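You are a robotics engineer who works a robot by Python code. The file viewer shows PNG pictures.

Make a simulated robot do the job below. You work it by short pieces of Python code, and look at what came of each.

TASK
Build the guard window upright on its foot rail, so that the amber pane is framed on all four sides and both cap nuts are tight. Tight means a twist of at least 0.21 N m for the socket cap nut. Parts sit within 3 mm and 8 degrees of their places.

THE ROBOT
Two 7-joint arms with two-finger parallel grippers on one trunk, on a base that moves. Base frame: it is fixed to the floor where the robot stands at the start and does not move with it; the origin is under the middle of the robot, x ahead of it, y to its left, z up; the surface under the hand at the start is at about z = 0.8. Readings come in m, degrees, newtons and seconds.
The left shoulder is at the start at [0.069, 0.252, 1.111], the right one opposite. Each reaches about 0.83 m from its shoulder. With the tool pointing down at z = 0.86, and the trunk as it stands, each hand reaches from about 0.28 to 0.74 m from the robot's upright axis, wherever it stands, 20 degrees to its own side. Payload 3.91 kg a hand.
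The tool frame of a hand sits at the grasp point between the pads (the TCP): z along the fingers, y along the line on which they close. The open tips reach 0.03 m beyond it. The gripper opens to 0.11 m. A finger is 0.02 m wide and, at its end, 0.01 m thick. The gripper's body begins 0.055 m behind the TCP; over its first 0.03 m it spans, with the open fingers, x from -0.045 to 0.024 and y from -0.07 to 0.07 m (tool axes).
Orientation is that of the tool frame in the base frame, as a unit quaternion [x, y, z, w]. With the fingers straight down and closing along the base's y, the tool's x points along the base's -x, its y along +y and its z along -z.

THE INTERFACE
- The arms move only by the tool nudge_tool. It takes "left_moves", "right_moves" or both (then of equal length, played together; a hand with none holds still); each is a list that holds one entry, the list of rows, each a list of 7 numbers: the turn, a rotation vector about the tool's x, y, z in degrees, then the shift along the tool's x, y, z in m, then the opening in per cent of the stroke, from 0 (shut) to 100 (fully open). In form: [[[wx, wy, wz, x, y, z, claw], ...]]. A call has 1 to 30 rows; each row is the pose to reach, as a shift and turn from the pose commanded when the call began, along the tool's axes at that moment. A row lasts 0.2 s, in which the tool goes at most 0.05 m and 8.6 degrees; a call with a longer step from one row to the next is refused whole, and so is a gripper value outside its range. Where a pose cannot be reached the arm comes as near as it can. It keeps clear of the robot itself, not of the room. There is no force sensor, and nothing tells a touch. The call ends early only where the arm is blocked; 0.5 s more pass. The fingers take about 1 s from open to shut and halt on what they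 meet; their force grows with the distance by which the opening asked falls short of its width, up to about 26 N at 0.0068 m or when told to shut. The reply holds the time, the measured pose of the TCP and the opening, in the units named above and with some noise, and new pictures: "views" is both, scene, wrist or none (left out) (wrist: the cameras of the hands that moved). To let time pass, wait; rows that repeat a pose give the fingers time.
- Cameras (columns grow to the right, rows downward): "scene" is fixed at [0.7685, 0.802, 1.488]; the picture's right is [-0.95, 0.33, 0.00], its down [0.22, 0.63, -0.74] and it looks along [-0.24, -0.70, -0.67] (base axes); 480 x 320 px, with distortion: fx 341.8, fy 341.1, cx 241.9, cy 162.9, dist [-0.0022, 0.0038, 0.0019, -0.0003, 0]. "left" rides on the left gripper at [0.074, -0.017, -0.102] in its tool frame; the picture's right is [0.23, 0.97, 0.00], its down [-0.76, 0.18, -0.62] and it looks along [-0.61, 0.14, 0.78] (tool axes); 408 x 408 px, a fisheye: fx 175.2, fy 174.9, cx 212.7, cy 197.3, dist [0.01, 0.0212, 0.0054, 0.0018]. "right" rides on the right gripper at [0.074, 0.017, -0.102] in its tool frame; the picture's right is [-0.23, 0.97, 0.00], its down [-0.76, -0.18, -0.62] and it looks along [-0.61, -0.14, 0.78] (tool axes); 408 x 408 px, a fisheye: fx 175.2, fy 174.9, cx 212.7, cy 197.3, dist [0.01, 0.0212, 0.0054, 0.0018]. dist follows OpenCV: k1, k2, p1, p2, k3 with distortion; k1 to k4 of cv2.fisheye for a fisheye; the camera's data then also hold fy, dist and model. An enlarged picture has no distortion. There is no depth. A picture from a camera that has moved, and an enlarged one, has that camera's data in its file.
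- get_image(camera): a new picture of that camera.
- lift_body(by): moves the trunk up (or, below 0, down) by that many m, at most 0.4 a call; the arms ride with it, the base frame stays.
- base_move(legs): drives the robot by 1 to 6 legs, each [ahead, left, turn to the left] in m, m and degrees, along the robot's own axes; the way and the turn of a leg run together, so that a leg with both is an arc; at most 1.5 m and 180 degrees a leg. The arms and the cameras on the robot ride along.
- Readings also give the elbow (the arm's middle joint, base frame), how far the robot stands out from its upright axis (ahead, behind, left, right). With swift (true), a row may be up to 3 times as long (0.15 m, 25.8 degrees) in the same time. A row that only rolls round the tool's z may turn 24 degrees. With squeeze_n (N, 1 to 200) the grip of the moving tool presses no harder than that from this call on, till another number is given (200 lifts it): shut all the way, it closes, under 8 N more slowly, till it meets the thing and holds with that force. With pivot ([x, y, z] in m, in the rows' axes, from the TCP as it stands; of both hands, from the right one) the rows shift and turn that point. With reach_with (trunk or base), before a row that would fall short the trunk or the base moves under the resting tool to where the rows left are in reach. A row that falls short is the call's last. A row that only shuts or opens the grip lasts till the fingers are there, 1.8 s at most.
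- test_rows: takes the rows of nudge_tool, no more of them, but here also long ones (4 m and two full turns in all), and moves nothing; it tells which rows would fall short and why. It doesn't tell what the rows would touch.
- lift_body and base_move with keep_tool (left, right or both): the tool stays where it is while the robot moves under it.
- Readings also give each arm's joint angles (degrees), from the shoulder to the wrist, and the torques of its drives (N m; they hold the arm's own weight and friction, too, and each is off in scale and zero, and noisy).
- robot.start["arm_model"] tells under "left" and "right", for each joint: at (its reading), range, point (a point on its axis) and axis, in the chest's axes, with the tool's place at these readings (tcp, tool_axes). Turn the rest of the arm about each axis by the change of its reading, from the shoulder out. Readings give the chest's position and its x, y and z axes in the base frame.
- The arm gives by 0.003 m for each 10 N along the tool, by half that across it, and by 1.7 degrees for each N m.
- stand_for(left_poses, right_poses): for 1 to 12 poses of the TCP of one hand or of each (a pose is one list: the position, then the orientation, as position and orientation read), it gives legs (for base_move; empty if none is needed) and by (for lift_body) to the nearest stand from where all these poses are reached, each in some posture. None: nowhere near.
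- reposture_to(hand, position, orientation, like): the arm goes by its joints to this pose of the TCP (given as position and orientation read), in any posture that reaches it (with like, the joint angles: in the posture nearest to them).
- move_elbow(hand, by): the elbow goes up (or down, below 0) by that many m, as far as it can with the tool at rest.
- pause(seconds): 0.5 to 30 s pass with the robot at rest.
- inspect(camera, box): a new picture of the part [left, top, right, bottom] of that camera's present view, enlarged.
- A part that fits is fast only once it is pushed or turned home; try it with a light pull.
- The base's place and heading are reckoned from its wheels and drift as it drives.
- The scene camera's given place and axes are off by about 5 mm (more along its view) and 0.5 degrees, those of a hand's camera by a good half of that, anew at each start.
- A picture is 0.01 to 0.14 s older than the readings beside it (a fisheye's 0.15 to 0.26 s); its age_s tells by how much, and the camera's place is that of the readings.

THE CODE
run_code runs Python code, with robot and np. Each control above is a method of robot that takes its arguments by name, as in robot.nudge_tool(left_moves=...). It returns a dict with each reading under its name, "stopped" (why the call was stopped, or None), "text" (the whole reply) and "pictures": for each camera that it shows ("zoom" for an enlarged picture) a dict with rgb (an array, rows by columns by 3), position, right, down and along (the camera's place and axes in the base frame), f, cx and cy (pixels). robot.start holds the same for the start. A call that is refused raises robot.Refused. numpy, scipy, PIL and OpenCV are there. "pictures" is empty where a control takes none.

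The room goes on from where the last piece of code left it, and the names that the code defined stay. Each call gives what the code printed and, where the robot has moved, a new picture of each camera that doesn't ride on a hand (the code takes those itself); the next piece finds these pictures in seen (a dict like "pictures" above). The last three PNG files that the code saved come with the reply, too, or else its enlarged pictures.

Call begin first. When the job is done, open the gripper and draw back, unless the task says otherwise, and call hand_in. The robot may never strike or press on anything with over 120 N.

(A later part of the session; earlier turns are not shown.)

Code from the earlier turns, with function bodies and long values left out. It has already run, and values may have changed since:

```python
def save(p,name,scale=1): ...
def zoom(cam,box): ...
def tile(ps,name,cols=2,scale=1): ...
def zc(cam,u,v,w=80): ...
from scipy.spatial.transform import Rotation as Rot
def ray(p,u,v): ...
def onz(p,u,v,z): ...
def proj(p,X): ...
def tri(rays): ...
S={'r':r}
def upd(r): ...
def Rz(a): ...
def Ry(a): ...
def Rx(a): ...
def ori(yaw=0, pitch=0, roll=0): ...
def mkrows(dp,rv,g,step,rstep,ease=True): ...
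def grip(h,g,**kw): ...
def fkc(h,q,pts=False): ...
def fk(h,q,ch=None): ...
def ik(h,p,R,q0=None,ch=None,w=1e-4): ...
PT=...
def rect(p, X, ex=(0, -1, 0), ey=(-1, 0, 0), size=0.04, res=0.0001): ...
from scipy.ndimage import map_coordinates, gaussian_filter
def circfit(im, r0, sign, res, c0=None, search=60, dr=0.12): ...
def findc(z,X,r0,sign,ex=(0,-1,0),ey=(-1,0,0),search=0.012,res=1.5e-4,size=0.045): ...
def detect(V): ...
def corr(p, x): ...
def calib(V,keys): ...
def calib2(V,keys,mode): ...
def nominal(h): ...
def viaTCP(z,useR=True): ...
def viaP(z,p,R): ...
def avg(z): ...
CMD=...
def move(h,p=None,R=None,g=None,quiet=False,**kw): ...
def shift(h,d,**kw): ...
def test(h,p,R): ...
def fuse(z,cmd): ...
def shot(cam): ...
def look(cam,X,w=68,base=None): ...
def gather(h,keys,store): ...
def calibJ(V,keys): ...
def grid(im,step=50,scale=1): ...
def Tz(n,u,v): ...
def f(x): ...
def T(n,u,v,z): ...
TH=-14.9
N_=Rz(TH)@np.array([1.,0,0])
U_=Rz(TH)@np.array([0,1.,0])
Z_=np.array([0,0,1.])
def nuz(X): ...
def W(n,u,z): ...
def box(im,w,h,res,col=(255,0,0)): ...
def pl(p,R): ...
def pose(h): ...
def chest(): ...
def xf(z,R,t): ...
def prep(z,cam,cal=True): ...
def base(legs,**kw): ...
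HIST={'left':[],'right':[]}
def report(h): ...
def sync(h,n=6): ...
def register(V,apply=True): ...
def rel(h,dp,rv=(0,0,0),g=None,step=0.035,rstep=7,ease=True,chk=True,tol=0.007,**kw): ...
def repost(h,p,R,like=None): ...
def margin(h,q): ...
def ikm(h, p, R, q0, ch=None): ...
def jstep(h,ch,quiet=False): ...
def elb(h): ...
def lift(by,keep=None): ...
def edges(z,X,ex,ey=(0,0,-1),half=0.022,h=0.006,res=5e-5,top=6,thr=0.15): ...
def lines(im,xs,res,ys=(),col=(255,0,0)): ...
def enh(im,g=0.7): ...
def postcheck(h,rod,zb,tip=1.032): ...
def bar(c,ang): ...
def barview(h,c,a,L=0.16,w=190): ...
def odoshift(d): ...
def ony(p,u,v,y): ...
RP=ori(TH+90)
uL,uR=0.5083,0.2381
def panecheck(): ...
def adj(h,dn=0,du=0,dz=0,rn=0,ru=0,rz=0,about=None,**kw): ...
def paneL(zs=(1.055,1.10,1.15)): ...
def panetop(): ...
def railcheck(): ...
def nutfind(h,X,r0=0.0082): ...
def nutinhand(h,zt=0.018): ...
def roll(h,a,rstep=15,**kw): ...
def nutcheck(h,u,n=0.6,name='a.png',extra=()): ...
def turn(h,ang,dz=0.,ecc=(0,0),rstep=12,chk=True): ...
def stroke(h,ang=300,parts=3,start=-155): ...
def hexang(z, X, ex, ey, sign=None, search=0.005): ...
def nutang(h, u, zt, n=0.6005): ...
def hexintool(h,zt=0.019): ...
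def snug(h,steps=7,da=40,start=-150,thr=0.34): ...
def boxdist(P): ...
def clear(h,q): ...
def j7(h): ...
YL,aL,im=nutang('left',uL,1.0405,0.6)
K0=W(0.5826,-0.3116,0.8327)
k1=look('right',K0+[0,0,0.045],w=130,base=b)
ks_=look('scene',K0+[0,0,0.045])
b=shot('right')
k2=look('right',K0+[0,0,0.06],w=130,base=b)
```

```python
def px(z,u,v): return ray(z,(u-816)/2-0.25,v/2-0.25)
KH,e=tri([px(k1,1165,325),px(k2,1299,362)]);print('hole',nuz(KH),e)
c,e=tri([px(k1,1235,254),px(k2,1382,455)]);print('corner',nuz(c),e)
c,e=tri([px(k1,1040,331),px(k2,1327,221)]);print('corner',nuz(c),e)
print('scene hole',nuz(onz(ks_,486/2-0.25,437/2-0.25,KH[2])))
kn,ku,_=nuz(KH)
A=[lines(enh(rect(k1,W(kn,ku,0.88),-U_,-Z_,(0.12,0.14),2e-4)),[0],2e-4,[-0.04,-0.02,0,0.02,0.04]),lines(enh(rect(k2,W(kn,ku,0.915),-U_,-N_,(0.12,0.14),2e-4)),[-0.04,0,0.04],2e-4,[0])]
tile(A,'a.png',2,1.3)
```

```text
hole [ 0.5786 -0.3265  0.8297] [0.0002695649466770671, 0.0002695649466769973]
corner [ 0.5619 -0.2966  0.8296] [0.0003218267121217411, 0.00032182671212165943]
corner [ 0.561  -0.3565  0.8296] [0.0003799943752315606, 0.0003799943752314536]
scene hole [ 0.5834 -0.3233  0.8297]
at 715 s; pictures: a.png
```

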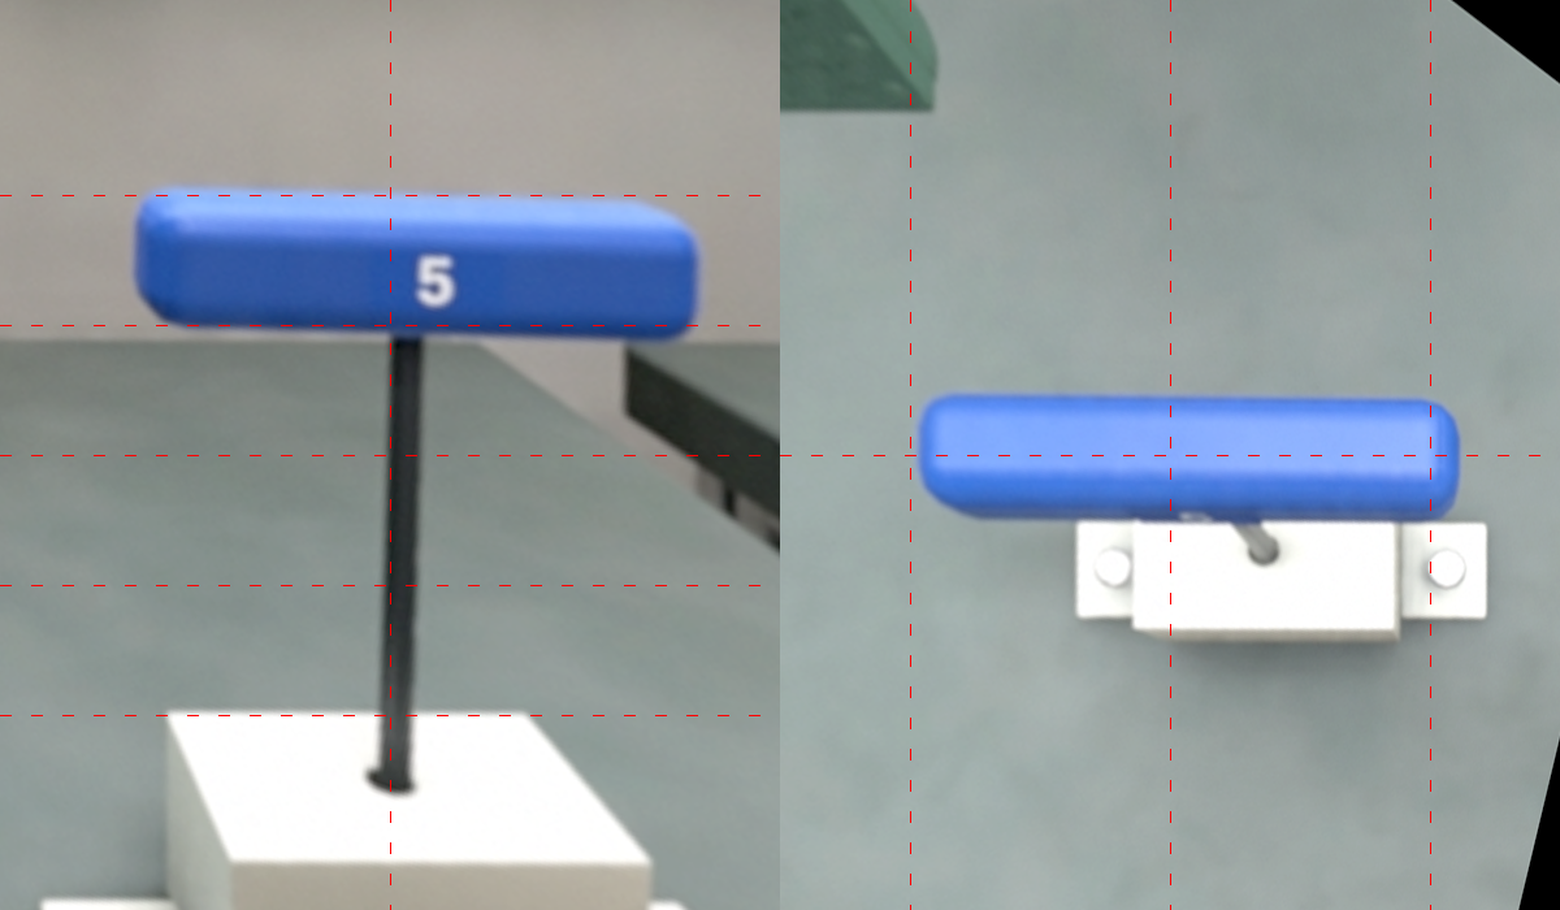

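```python
sync('right',3)
# lean of the shaft in depth, from the scene camera
ks2=look('scene',W(0.5834,-0.3233,0.87))
for z_ in(0.838,0.888): print(z_,edges(ks2,W(0.5834,-0.3233-0.001-(z_-0.83)*0.0236,z_),N_,half=0.007,h=0.008))
RK=Rot.from_rotvec(1.35*N_,degrees=True).as_matrix()@ori(TH+90-0.5)
Hc=W(kn+0.0005,ku-0.0029,0.909); gK=Hc-0.012*RK[:,2]
move('right',gK+[0,0,0.05],RK,g=45,step=0.02)
upd(robot.pause(seconds=0.5))
def handleview(zt=0.0):
    z=look('right',Hc,w=170);p,R=z['tcp']
    return lines(enh(rect(z,Hc+[0,0,zt],R[:,0],R[:,1],(0.12,0.05),1e-4)),[-0.04,0,0.04],1e-4,[-0.008,0,0.008])
a=handleview(0.003)
move('right',gK,RK,step=0.012)
upd(robot.pause(seconds=0.5))
tile([a,handleview(0.003)],'a.png',1); save(look('scene',W(0.5834,-0.3233,0.89)),'b.png',2)
```

```text
sync right [ 0.1719 -2.167   1.8333] [-0.1259 -0.0639 -0.241 ]
0.838 -1.95(-39) +0.95(-10) +2.05(+39)
0.888 -6.55(-2) -5.90(+0) -4.20(+2) -2.15(+1) -1.70(+1) -0.90(+1)
right nuz [ 0.5791 -0.3297  0.971 ] meas-cmd mm [-1.  -0.9 -1. ] deg [-0.29  0.05  0.09] w 0.0496 q [83.5, 66.7, -71.5, 82.8, 82.9, -87.2, -75.1]
right nuz [ 0.5791 -0.3297  0.921 ] meas-cmd mm [-0.8 -0.5 -1.5] deg [-0.27 -0.11  0.18] w 0.0496 q [79.9, 65.1, -74.6, 79.9, 82.0, -80.4, -76.0]
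at 719 s; pictures: scene, a.png, b.png
```

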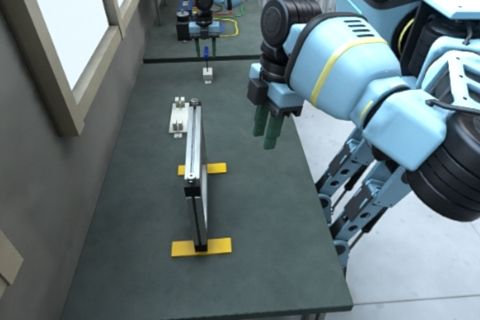

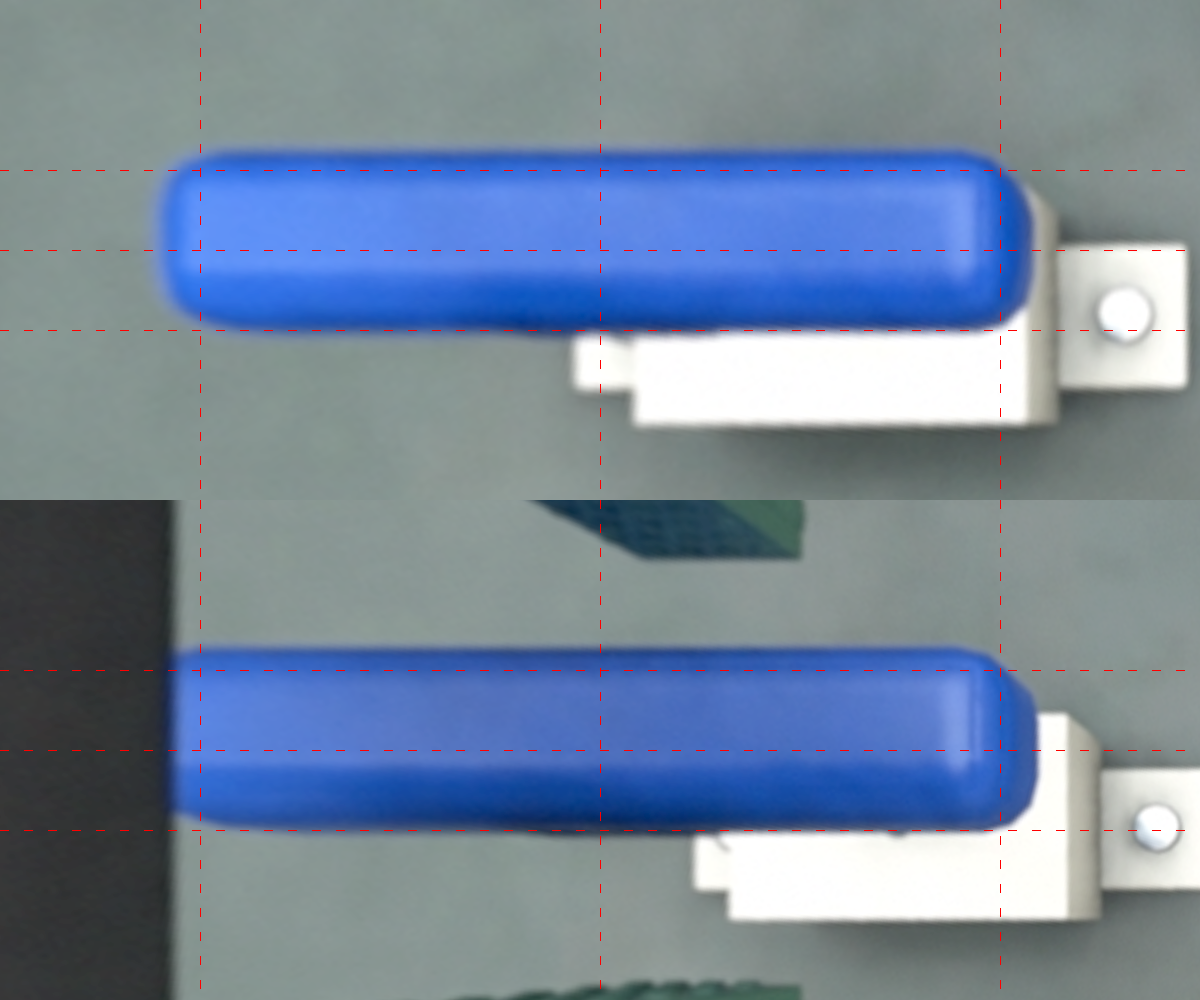

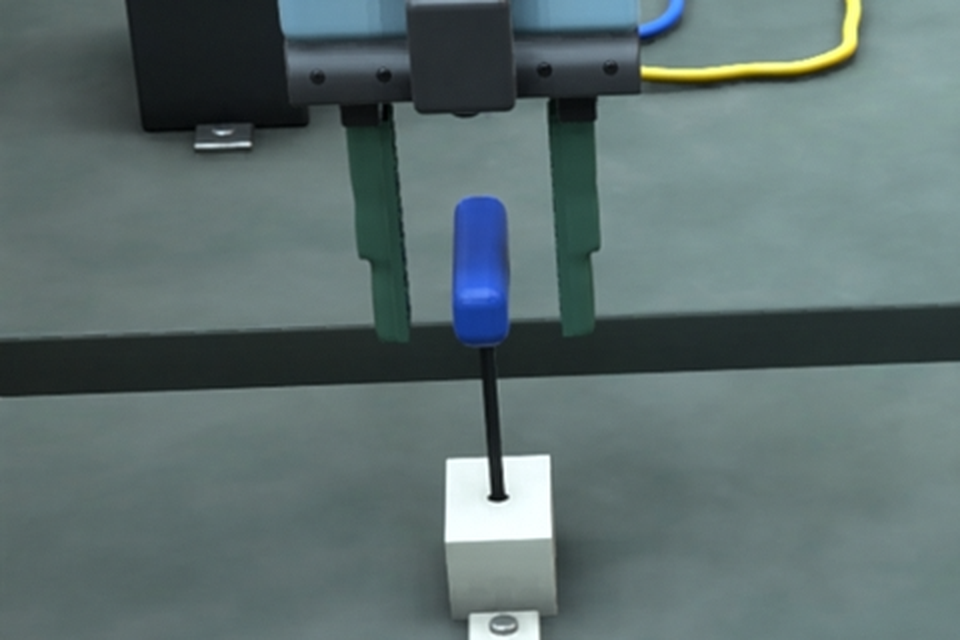

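```python
adj('right',dn=1.2,step=0.002)
grip('right',22);grip('right',0);upd(robot.pause(seconds=0.5));report('right')
KEYPICK=(CMD['right'][0].copy(),CMD['right'][1].copy())
rel('right',[0,0,-0.02],step=0.005);print(S['r']['right_joint torques'])
rel('right',[0,0,-0.03],step=0.008);report('right')
upd(robot.pause(seconds=0.5))
zs=look('scene',W(0.5834,-0.3233,0.89))
zr=look('right',W(kn,ku,0.85),w=80)
tile([zs,zr],'a.png',2,1.8)
```

```text
right nuz [ 0.5803 -0.3297  0.921 ] meas-cmd mm [ 0.3 -0.2 -1.5] deg [-0.3   0.05  0.18] w 0.0496 q [80.0, 64.7, -74.6, 79.5, 81.9, -80.6, -76.1]
right width 0.0244
right width 0.0172
right nuz [ 0.5803 -0.3297  0.921 ] meas-cmd mm [ 0.  -0.8 -1.3] deg [ 0.14 -0.13  0.18] w 0.0172 q [79.8, 64.8, -74.4, 79.3, 82.4, -80.4, -76.5]
[10.32, 8.07, 5.23, 1.08, 0.02, -0.21, 0.22]
right nuz [ 0.5803 -0.3309  0.971 ] meas-cmd mm [-1.  -0.3  0.2] deg [ 0.14 -0.13  0.18] w 0.0172 q [83.7, 66.6, -71.8, 82.1, 83.4, -86.9, -75.7]
at 725 s; pictures: scene, a.png
```

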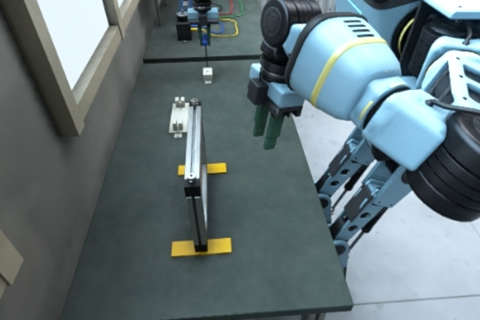

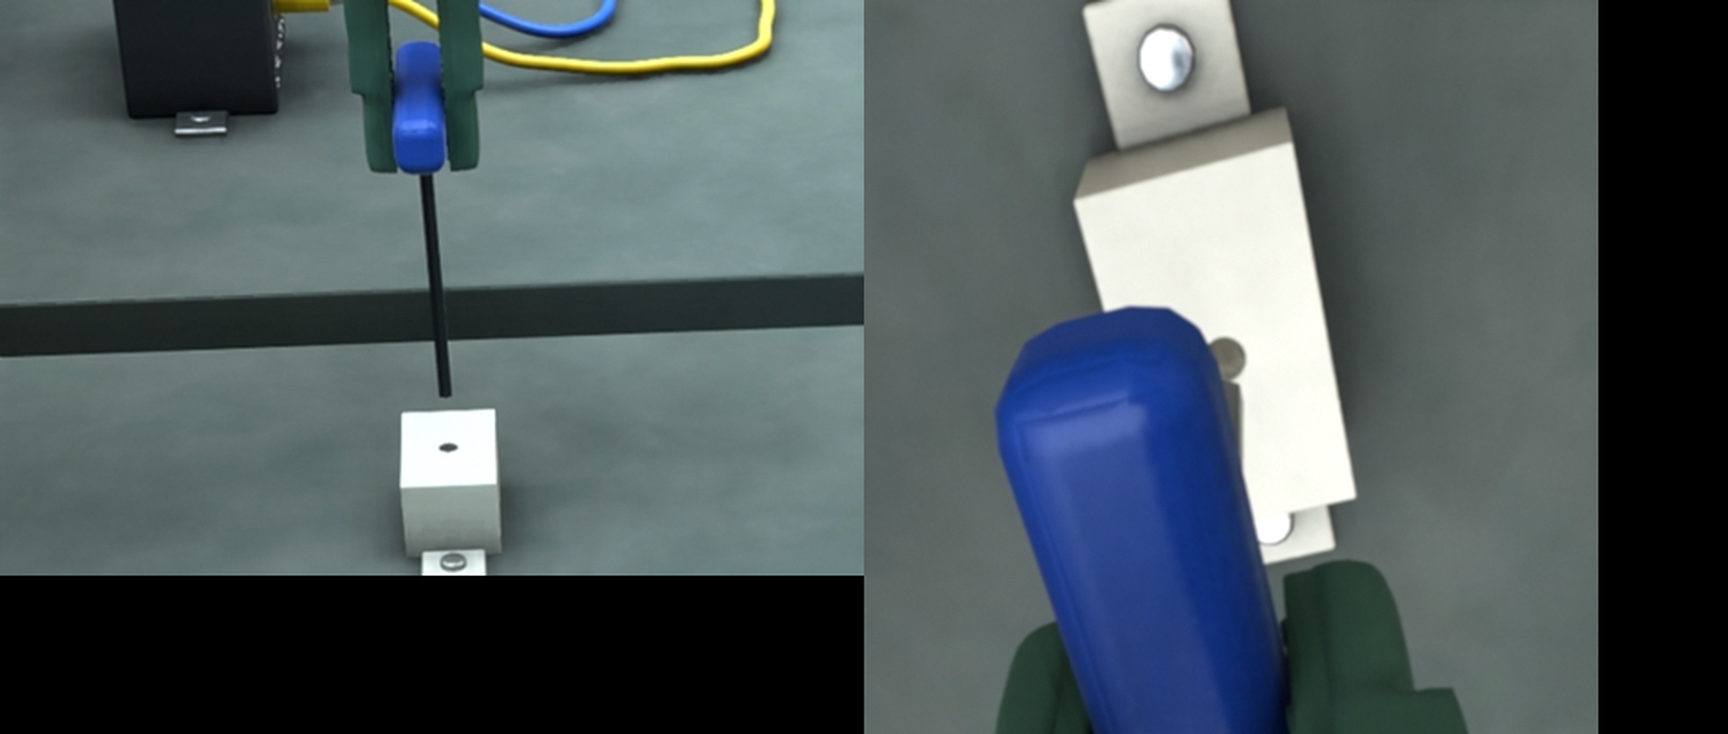

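```python
zr_out=zr; KEYOUT=(CMD['right'][0].copy(),CMD['right'][1].copy())
move('right',W(0.55,-0.25,1.08),RP)
move('right',W(0.52,-0.08,1.19),RP)
r=base([[0,0.255,0]])
for h in CMD: CMD[h]=(CMD[h][0]+HIST[h][-1][:3]*0.8,CMD[h][1]);HIST[h]=[]
print(nuz(chest()[0]))
V=[]
for p_,R in [(W(0.56,0.58,1.12),RP),(W(0.58,0.53,1.12),ori(TH+60))]:
    move('left',p_,R); gather('left',['nL','nR'],V)
def detect2(V):
    ims=[]
    for z in V:
        Y,a,af,im=hexang(z,PT[z['key']],-U_,-N_,search=0.007); z['uv']=proj(z,Y); ims.append(im); print(z['key'],nuz(Y),a)
    return ims
tile(detect2(V),'a.png',4,0.75)
```

```text
right nuz [ 0.55 -0.25  1.08] meas-cmd mm [ 0.2 -0.3 -1.6] deg [-0.18  0.14  0.16] w 0.0172 q [93.5, 66.9, -68.6, 100.1, 87.3, -101.8, -58.4]
right nuz [ 0.52 -0.08  1.19] meas-cmd mm [-0.4  1.8 -1.4] deg [-0.11  0.23  0.09] w 0.0172 q [117.5, 49.8, -80.0, 108.6, 104.7, -106.0, -28.9]
[0.1343, 0.1409, -15.7] -> [0.2042, 0.3805, -15.8] stands out [0.48, 0.28, 0.622, 0.559]
left nuz [0.4597 0.7211 1.1195] meas-cmd mm [-1.4  2.2  0.8] deg [0.07 0.27 0.11] w 0.0329 q [106.2, 69.9, -75.5, 133.1, -88.5, 100.2, -96.8]
right nuz [0.5235 0.1691 1.19  ] meas-cmd mm [-2.8  1.7 -1.6] deg [-0.09  0.07  0.03] w 0.0172 q [117.4, 49.9, -80.0, 108.6, 104.7, -106.0, -29.0]
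[0.1078 0.4195 1.2341]
left nuz [0.56 0.58 1.12] meas-cmd mm [ 0.1  1.3 -1.4] deg [ 0.16  0.02 -0.16] w 0.0329 q [106.6, 36.9, -79.0, 102.6, -85.7, 101.7, -23.3]
left nuz [0.58 0.53 1.12] meas-cmd mm [-1.4  1.  -1. ] deg [-0.12  0.34 -0.22] w 0.0329 q [106.4, 27.8, -78.9, 94.4, -87.2, 101.8, -52.6]
nL [0.6002 0.5038 1.0405] 9.454606819596103
nL [0.6001 0.5041 1.0405] 11.014635888753205
at 739 s; pictures: scene, a.png
```

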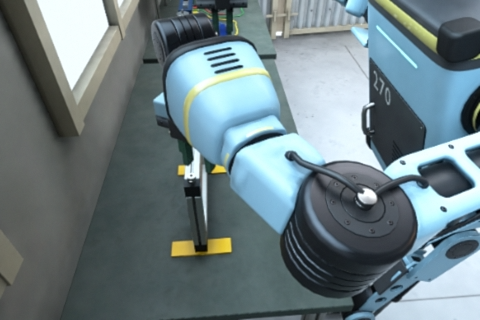

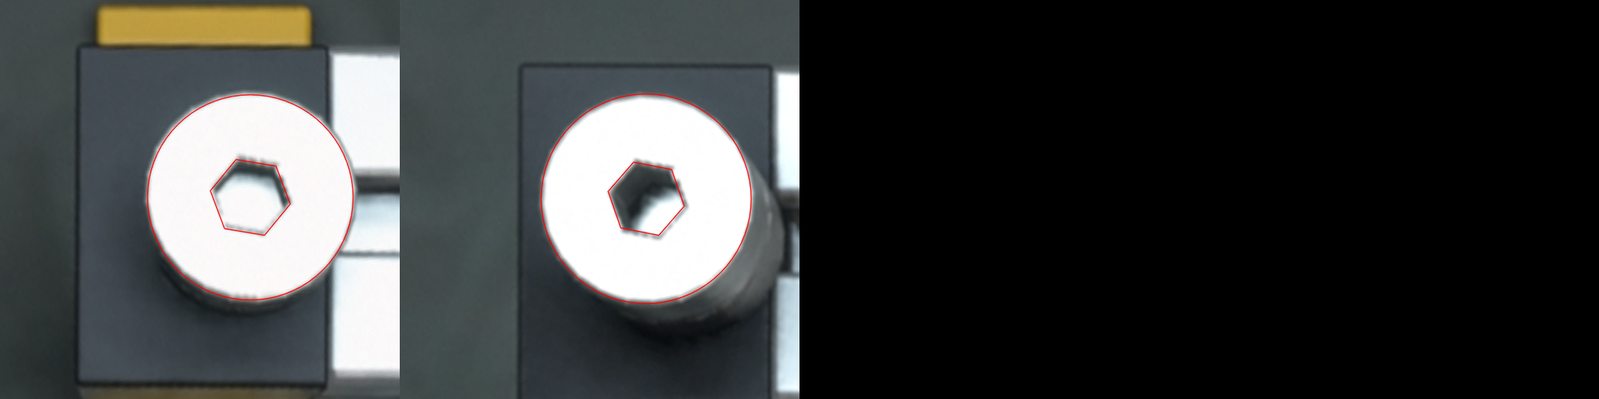

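```python
odoshift(0.0038*U_)
move('left',W(0.49,0.55,1.09),ori(TH-15,30),g=100)
move('right',W(0.6,uR,1.19),RP)
move('left',W(0.51,0.36,1.075),ori(TH-30,45))
def shaft(cam,X,zz,w=68):
    z=look(cam,np.r_[X[:2],np.mean(zz)],w=w); d=X-z['position'];d[2]=0;d/=np.linalg.norm(d);ex=np.cross(d,Z_);out=[]
    for z_ in zz:
        res=4e-5; im=rect(z,np.r_[X[:2],z_],ex,-Z_,(0.018,0.005),res).astype(float).mean(2); pr=gaussian_filter(im.mean(0),2); n=len(pr)
        c=np.argmin(gaussian_filter(pr,40)); lo=pr[max(c-40,0):c+40].mean(); e=[]
        for s in(-1,1):
            bg=pr[int(np.clip(c+s*115,0,n-1))]; i=int(np.clip(c+s*110,0,n-1)); ins=pr[int(np.clip(c+s*40,0,n-1))]; th=(bg+ins)/2
            while pr[i]>th and i!=c: i-=s
            e.append(i+s*(th-pr[i])/(pr[i+s]-pr[i]+1e-9))
        out.append((((e[0]+e[1])/2-n/2)*res*1e3,(e[1]-e[0])*res*1e3))
    return np.array(out),ex,z
XR=W(0.6,uR,0);ims=[];DAT=[]
for a in(0,15,30,45):
    if a: turn('right',15)
    upd(robot.pause(seconds=0.5))
    o1,ex1,z1=shaft('left',XR,(1.077,1.087,1.097)); print(a,'left',o1.T.round(2).tolist())
    ims.append(enh(rect(z1,np.r_[XR[:2],1.08],ex1,-Z_,(0.02,0.04),5e-5),0.5)); DAT.append((a,o1))
tile(ims,'a.png',4); print(nuz(ex1))
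```

```text
left nuz [0.49 0.55 1.09] meas-cmd mm [-0.6 -0.   0. ] deg [ 0.01  0.08 -0.13] w 0.1097 q [105.6, 44.2, -85.6, 137.7, -115.0, 87.2, -100.9]
right nuz [0.6    0.2381 1.19  ] meas-cmd mm [-0.9  1.6 -0.9] deg [-0.09  0.07 -0.07] w 0.0172 q [118.7, 33.5, -85.4, 87.9, 101.7, -103.0, -34.3]
left nuz [0.51  0.36  1.075] meas-cmd mm [0.1 0.4 1.1] deg [-0.01 -0.01 -0.11] w 0.1097 q [101.9, 15.1, -91.6, 122.2, -137.7, 80.9, -98.4]
0 left [[1.06, 1.0, 0.94], [5.08, 5.08, 5.07]]
j7 -19.2 tq [13.07, -0.79, 5.35, -0.76, 0.09, -0.26, 0.14] lag [-0.06  0.1   0.05] meas-cmd [-1.9 -0.6  0. ] w 0.0172
15 left [[1.32, 1.28, 1.23], [4.94, 4.94, 4.96]]
j7 -4.7 tq [12.97, -0.9, 5.21, -1.2, 0.01, -0.25, 0.17] lag [-0.04  0.11 -0.18] meas-cmd [-1.7 -0.2 -0.4] w 0.0172
30 left [[0.56, 0.55, 0.54], [5.39, 5.39, 5.38]]
j7 10.4 tq [13.09, -0.47, 5.34, -1.41, 0.07, -0.18, 0.16] lag [ 0.08  0.14 -0.16] meas-cmd [-1.4  0.7 -1.4] w 0.0172
45 left [[0.38, 0.4, 0.4], [5.49, 5.48, 5.48]]
[-0.645  -0.7642  0.    ]
at 751 s; pictures: scene, a.png
```

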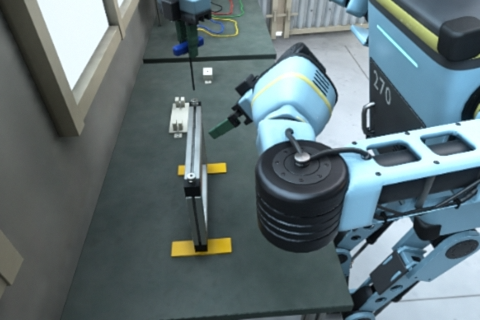

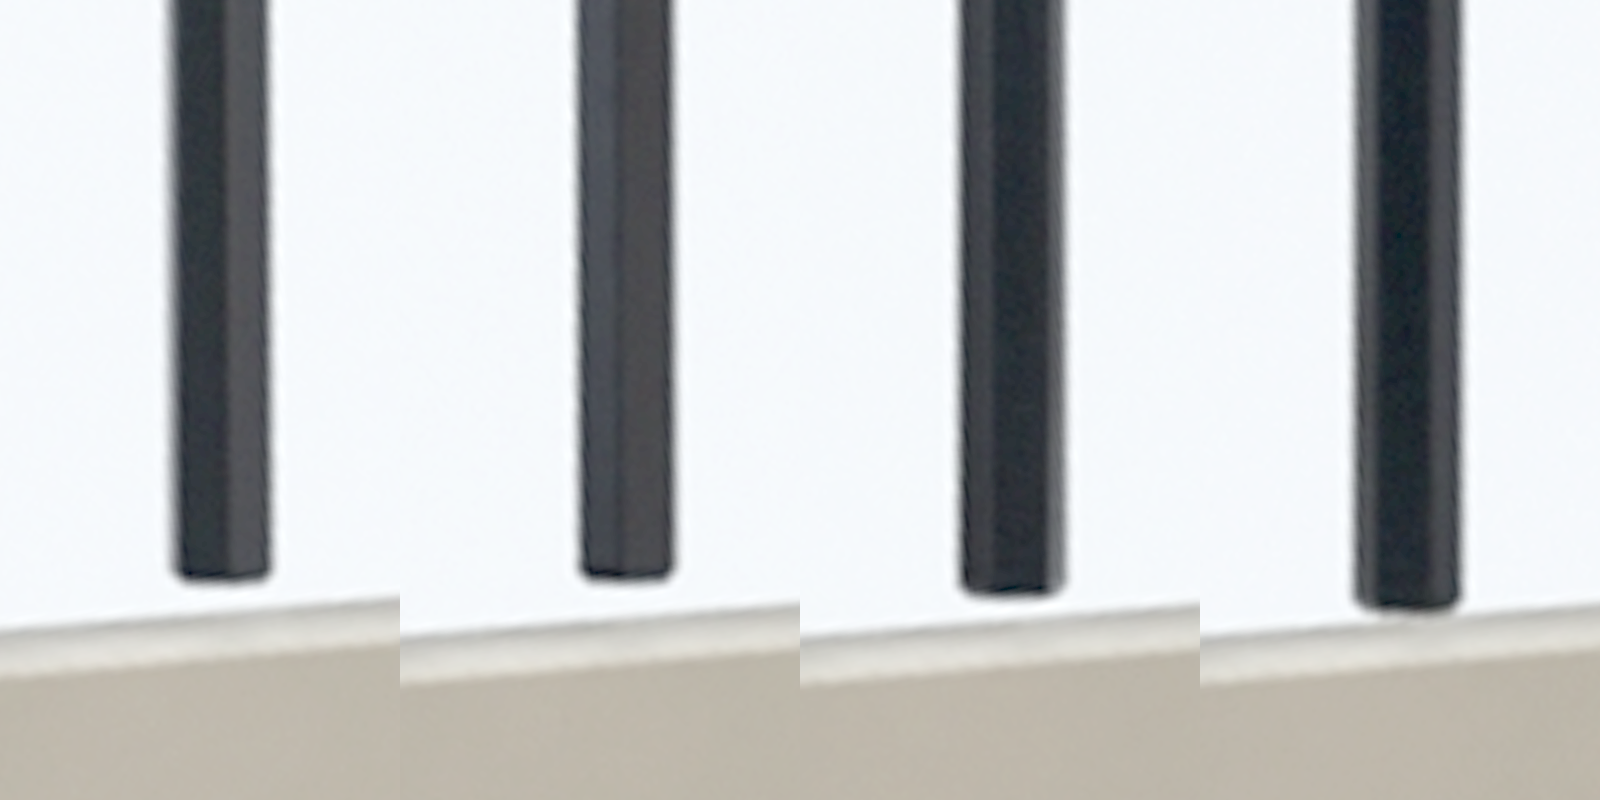

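```python
move('right',W(0.6006,uR,1.175),RP@Rz(3.7),step=0.008)
move('right',W(0.6006,uR,1.1635),step=0.004)
def keycheck(u,name='a.png',other='left'):
    upd(robot.pause(seconds=0.5))
    X=W(0.6002,u,1.0405); A=[]
    for cam in('scene',other):
        z=look(cam,X+[0,0,0.003]); d=X-z['position'];d[2]=0;d/=np.linalg.norm(d);ex=np.cross(d,Z_)
        print(cam,'right',nuz(ex)[:2].round(3),'nut',edges(z,X-[0,0,0.004],ex,half=0.012,h=0.002,top=4),'| key',edges(z,X+[0,0,0.016],ex,half=0.006,h=0.004,top=3))
        A.append(lines(enh(rect(z,X,ex,-Z_,(0.03,0.04),5e-5)),[0],5e-5,[0]))
    z=look('right',X); A.append(lines(enh(rect(z,X,-U_,-N_,(0.025,0.04),5e-5)),[0],5e-5,[0]))
    tile(A,name,3,0.95); print(S['r']['right_joint torques'])
keycheck(uR)
```

```text
right nuz [0.6006 0.2381 1.175 ] meas-cmd mm [-2.7  1.  -2.7] deg [-0.11  0.23  0.01] w 0.0172 q [118.5, 34.0, -87.4, 89.1, 101.7, -100.6, -30.4]
right nuz [0.6006 0.2381 1.1635] meas-cmd mm [-1.1  0.6  0.1] deg [-0.09  0.07 -0.06] w 0.0172 q [117.5, 34.5, -87.6, 90.2, 100.8, -99.8, -30.1]
scene right [-0.996 -0.086] nut -9.40(-8) -8.45(+20) +4.70(+10) +7.65(-8) | key -1.50(-40) +0.45(+8) +3.15(+33)
left right [-0.644 -0.765] nut -6.15(+4) +7.10(-7) +7.85(+5) +8.55(-7) | key -1.10(-52) +1.40(+14) +3.65(+52)
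[13.05, -0.44, 5.51, -1.04, 0.07, -0.16, 0.14]
at 755 s; pictures: scene, a.png
```

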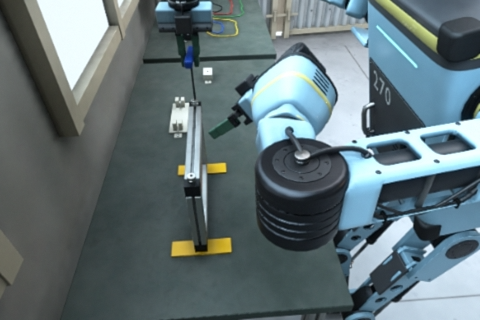

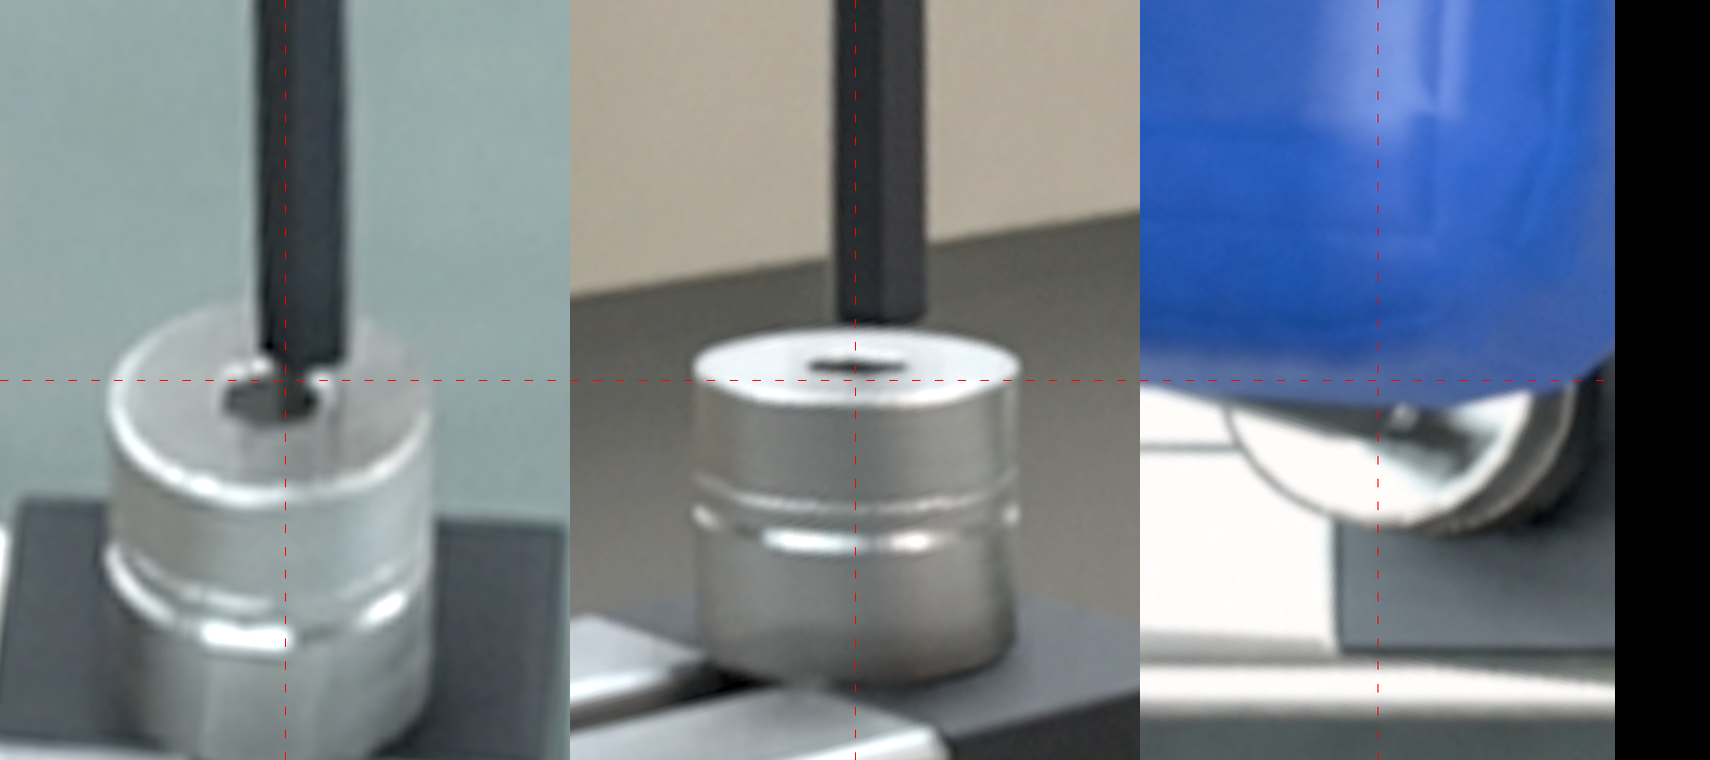

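```python
adj('right',dn=1.75,du=0.2,dz=-1.2,step=0.002)
keycheck(uR)
```

```text
right nuz [0.6024 0.2383 1.1623] meas-cmd mm [-2.4  2.3 -0.1] deg [-0.09  0.07  0.01] w 0.0172 q [117.4, 34.2, -87.6, 89.6, 100.7, -99.7, -30.3]
scene right [-0.996 -0.086] nut -8.50(+19) +0.80(+11) +4.65(+10) +7.20(-9) | key -3.80(-39) -1.90(+7) +0.80(+34)
left right [-0.644 -0.765] nut +2.75(+3) +7.15(-7) +7.80(+5) +8.60(-7) | key -3.10(-54) -0.65(+13) +1.60(+52)
[13.06, 0.21, 5.99, -0.83, -0.01, -0.18, 0.15]
at 756 s; pictures: scene, a.png
```

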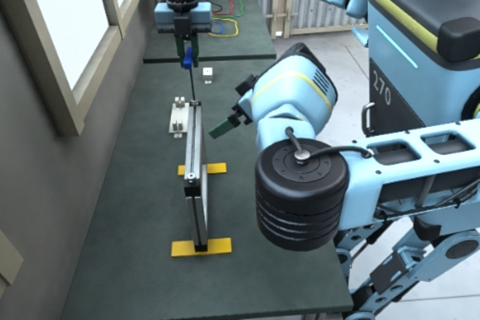

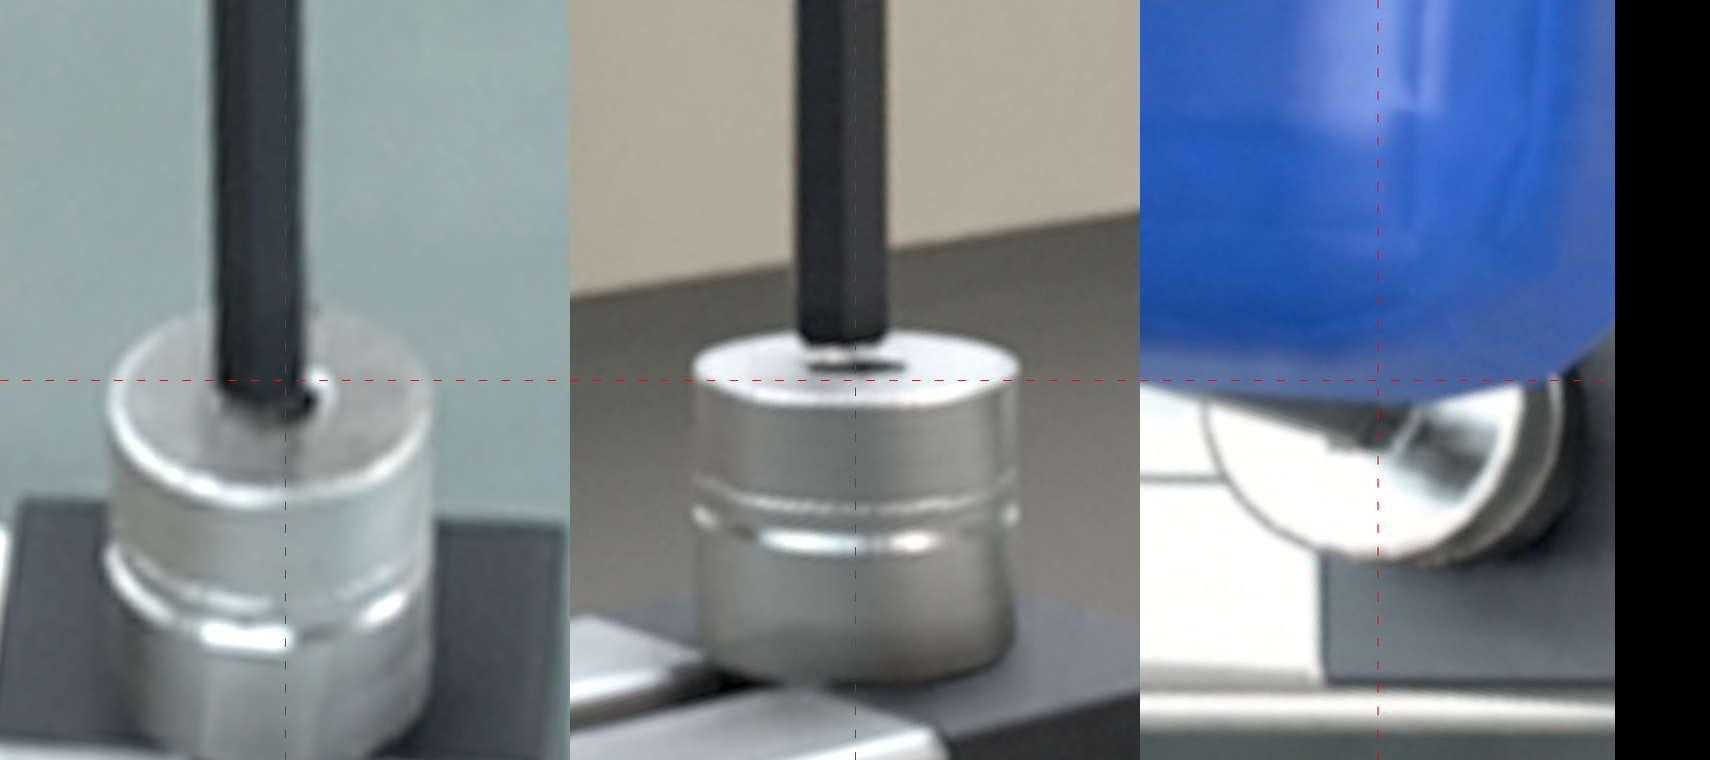

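```python
def prof(z,X,ex,half,h,res=5e-5):
    return gaussian_filter(rect(z,X,ex,-Z_,(2*half,h),res).astype(float).mean(2).mean(0),1.5)
def pairfit(pr,wmin,wmax,signed,res=5e-5):
    g=np.gradient(np.sqrt(pr+1));n=len(g);best=(-1,0,0)
    for w in range(int(wmin/res),int(wmax/res)):
        a,b=g[:n-w],g[w:]
        s=(np.maximum(-a,0)*np.maximum(b,0)) if signed else np.abs(a*b)
        i=np.argmax(s)
        if s[i]>best[0]: best=(s[i],(i+w/2-n/2)*res*1e3,w*res*1e3)
    return best[1:]
def keyoff(u,other='left',zk=0.014):
    upd(robot.pause(seconds=0.5))
    X=W(0.6002,u,1.0405);M=[];y=[]
    for cam in('scene',other):
        z=look(cam,X+[0,0,0.003]); d=X-z['position'];d[2]=0;d/=np.linalg.norm(d);ex=np.cross(d,Z_)
        cn,wn=pairfit(prof(z,X-[0,0,0.0008],ex,0.012,0.0012),0.016,0.0178,False); ck,wk=pairfit(prof(z,X+[0,0,zk],ex,0.008,0.004),0.0042,0.0062,True)
        print('  ',cam,'nut %.2f (%.1f) key %.2f (%.1f)'%(cn,wn,ck,wk)); M.append(nuz(ex)[:2]);y.append(ck-cn)
    o=np.linalg.solve(np.array(M),y);print('offset n,u',o);return o
for it in range(5):
    o=keyoff(uR)
    if np.linalg.norm(o)<0.2 or np.linalg.norm(o)>2: break
    adj('right',dn=-0.8*o[0],du=-0.8*o[1],step=0.002)
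keycheck(uR)
```

```text
scene nut -0.78 (17.1) key -1.47 (4.7)
   left nut 0.10 (16.9) key -0.73 (4.7)
offset n,u [0.6575 0.5248]
right nuz [0.6018 0.2379 1.1623] meas-cmd mm [-1.6  1.2 -0.3] deg [-0.09  0.07 -0.06] w 0.0172 q [117.3, 34.4, -87.6, 89.7, 100.6, -99.7, -30.4]
   scene nut -0.78 (17.1) key -1.35 (4.6)
   left nut 0.10 (17.0) key 0.15 (4.7)
offset n,u [ 0.6282 -0.5948]
right nuz [0.6013 0.2384 1.1623] meas-cmd mm [-0.8  1.2 -1.2] deg [-0.09  0.07  0.01] w 0.0172 q [117.3, 34.2, -87.6, 89.6, 100.6, -99.7, -30.3]
   scene nut -0.78 (17.1) key -1.57 (4.7)
   left nut 0.08 (16.9) key -0.75 (4.7)
offset n,u [0.7657 0.4336]
right nuz [0.6007 0.238  1.1623] meas-cmd mm [-1.2  1.7 -0.2] deg [-0.09  0.07 -0.06] w 0.0172 q [117.4, 34.3, -87.5, 89.8, 100.7, -99.7, -30.2]
   scene nut -0.78 (17.1) key -0.62 (4.7)
   left nut 0.03 (16.9) key -0.15 (4.7)
offset n,u [-0.1835  0.3835]
right nuz [0.6009 0.2377 1.1623] meas-cmd mm [-1.4  1.6  0. ] deg [-0.09  0.07 -0.06] w 0.0172 q [117.3, 34.4, -87.5, 89.9, 100.7, -99.7, -30.3]
   scene nut -0.75 (17.1) key -0.50 (4.6)
   left nut 0.08 (16.9) key 0.70 (4.7)
offset n,u [-0.1948 -0.6532]
right nuz [0.601  0.2382 1.1623] meas-cmd mm [-2.2  1.8 -0.4] deg [-0.09  0.07  0.01] w 0.0172 q [117.3, 34.3, -87.5, 89.9, 100.7, -99.7, -30.2]
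scene right [-0.996 -0.086] nut -8.50(+18) -3.95(-10) +1.45(+14) +4.65(+10) | key -3.05(-41) -1.10(+7) +1.60(+34)
left right [-0.644 -0.765] nut +2.75(+3) +7.15(-7) +7.85(+4) +8.55(-7) | key -2.50(-53) -0.05(+14) +2.20(+52)
[12.8, -0.43, 5.54, -0.9, 0.04, -0.19, 0.16]
at 762 s; pictures: scene, a.png
```

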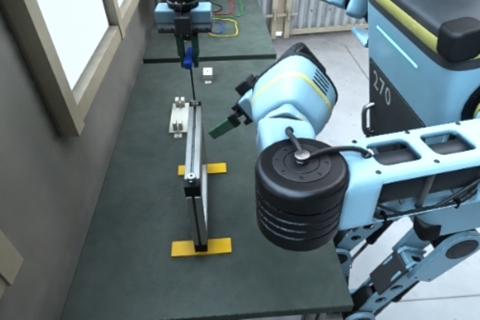

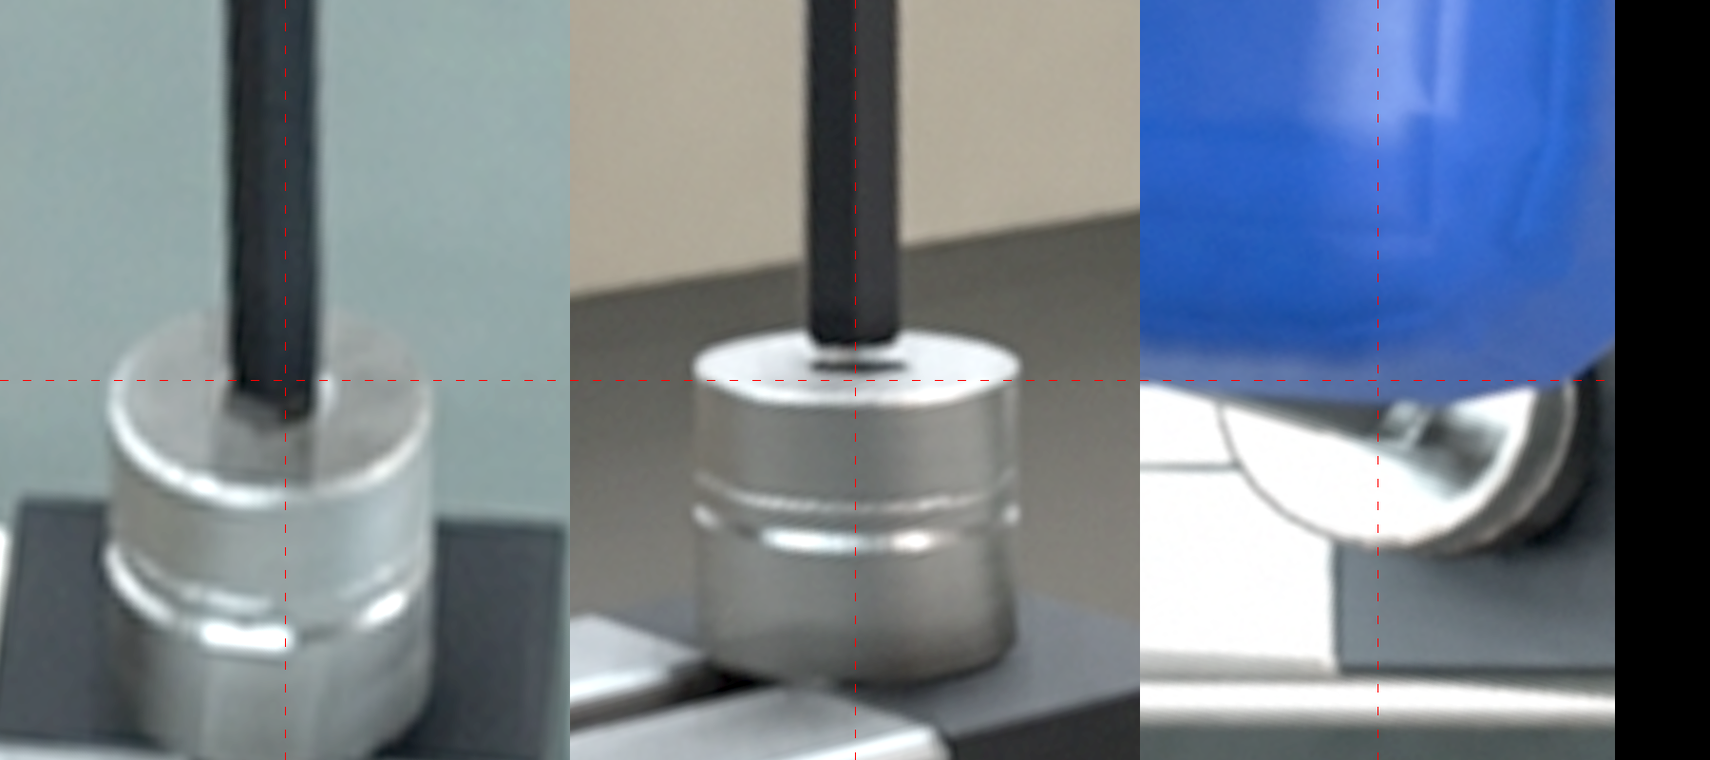

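```python
def handlez(u,other='left'):
    # height of the lower edge of the blue handle, from the scene camera (relative use only)
    p,R=CMD['right']; X=W(0.6002,u,1.145); z=look('scene',X,w=110)
    im=rect(z,X,N_,-Z_,(0.012,0.09),5e-5).astype(float); bl=(im[...,2]-im[...,1]>35)&(im[...,2]>1.6*im[...,0]); rows=np.where(bl.mean(1)>0.4)[0]
    return (0.19-rows.max()*5e-5+1.0) if len(rows) else np.nan
print('handle',handlez(uR))
for k in range(3):
    adj('right',dz=-1.5,step=0.0008); upd(robot.pause(seconds=0.5)); print('   ',S['r']['right_joint torques'],'handle',handlez(uR))
keycheck(uR)
```

```text
handle 1.1226
right nuz [0.601  0.2382 1.1608] meas-cmd mm [-1.1  1.2 -0.7] deg [-0.09  0.07 -0.06] w 0.0172 q [117.1, 34.5, -87.5, 90.1, 100.5, -99.6, -30.1]
    [12.92, -1.27, 5.56, -0.65, -0.04, -0.14, 0.19] handle 1.12105
right nuz [0.601  0.2382 1.1593] meas-cmd mm [-1.2  0.4  0.4] deg [-0.13 -0.34  0.1 ] w 0.0172 q [117.1, 34.6, -87.5, 90.6, 100.2, -99.4, -29.9]
    [12.01, -0.72, 4.75, -0.48, 0.59, -0.4, 0.14] handle 1.1201
right nuz [0.601  0.2382 1.1578] meas-cmd mm [-1.6 -0.6  0.3] deg [ 0.  -0.   0.1] w 0.0172 q [116.9, 34.6, -87.6, 90.3, 100.2, -99.3, -30.1]
    [13.01, -1.17, 5.36, -1.06, 0.08, -0.24, 0.11] handle 1.1185
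scene right [-0.996 -0.086] nut -8.45(+17) -3.95(-9) +1.30(+10) +4.65(+10) | key -3.20(-41) -2.50(+6) +1.35(+35)
left right [-0.644 -0.765] nut +2.95(+3) +7.20(-7) +7.80(+5) +8.50(-7) | key -2.10(-52) +0.35(+15) +2.60(+52)
[13.16, -1.15, 5.74, -0.53, 0.07, -0.24, 0.18]
at 767 s; pictures: scene, a.png
```

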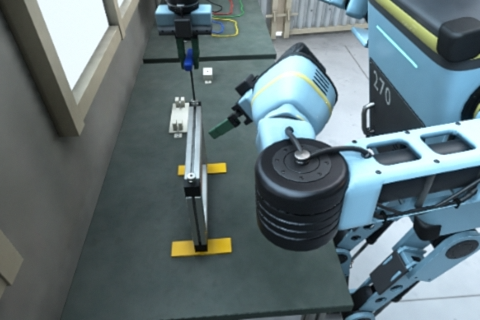

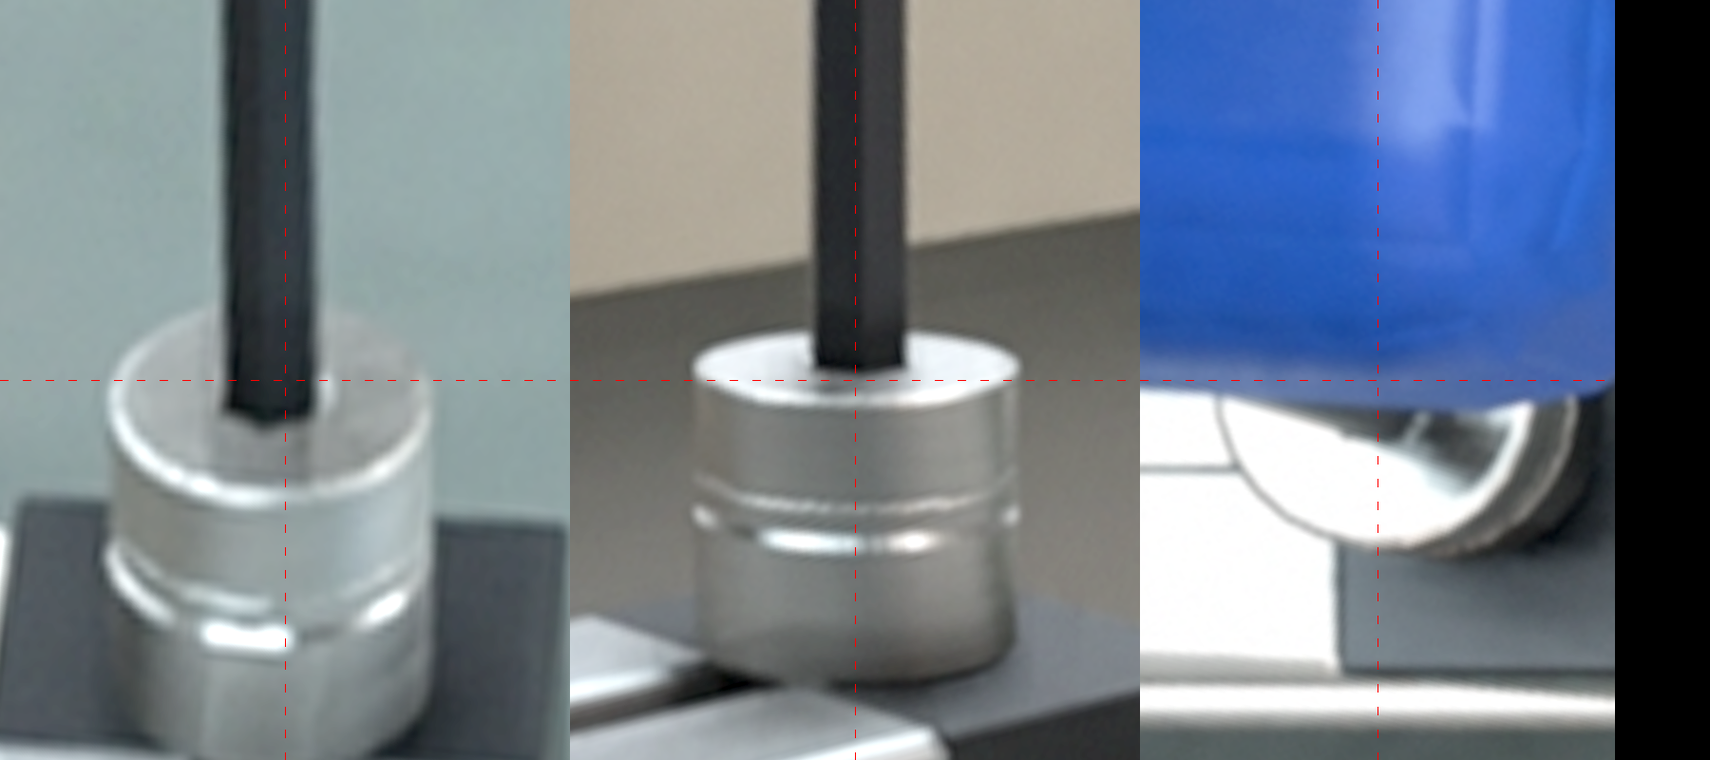

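```python
for k in range(4):
    adj('right',dz=-1.2,step=0.0008); upd(robot.pause(seconds=0.5)); t=S['r']['right_joint torques']; print('   ',t,'handle',handlez(uR))
    if t[0]<11.6: break
def footpos():
    out=[]
    for X in(W(0.532,0.505,0.806),W(0.532,0.24,0.806),W(0.668,0.505,0.806)):
        z=look('scene',X); im=rect(z,X,N_,U_,(0.03,0.07),2e-4).astype(float); m=(im[...,0]-im[...,2]>60)
        ys,xs=np.nonzero(m); out.append((xs.mean()*0.2,ys.mean()*0.2) if len(xs) else (np.nan,np.nan))
    return np.array(out)
F0=footpos();print(F0)
```

```text
right nuz [0.601  0.2382 1.1566] meas-cmd mm [-0.7  0.9 -0.6] deg [-0.34  0.13 -0.06] w 0.0172 q [116.7, 34.4, -87.7, 90.2, 100.1, -99.3, -30.1]
    [13.28, -2.1, 5.59, -1.22, 0.21, 0.08, 0.11] handle 1.11635
right nuz [0.601  0.2382 1.1554] meas-cmd mm [-0.7  0.8 -0.8] deg [-0.34  0.13 -0.06] w 0.0172 q [116.7, 34.3, -87.7, 90.2, 100.0, -99.3, -30.0]
    [12.2, -1.87, 5.23, -0.62, 0.28, 0.24, 0.12] handle 1.11575
right nuz [0.601  0.2382 1.1542] meas-cmd mm [-0.7  1.2  2. ] deg [-0.39 -0.12  0.1 ] w 0.0172 q [116.7, 34.6, -87.7, 90.7, 99.8, -99.1, -29.8]
    [12.16, -1.46, 4.9, -0.49, 0.67, -0.01, 0.17] handle 1.1152
right nuz [0.601  0.2382 1.153 ] meas-cmd mm [-0.5  1.4  3.2] deg [-0.32 -0.03  0.1 ] w 0.0172 q [116.6, 34.4, -87.7, 90.4, 99.8, -99.2, -29.9]
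    [11.11, -0.99, 4.46, -0.34, 0.46, 0.08, 0.15] handle 1.1154
[[21.0612 40.0563]
 [21.7339 35.2398]
 [ 7.7041 40.5212]]
at 773 s; pictures: scene, 1840_zoom.png, 1842_zoom.png, 1844_zoom.png
```

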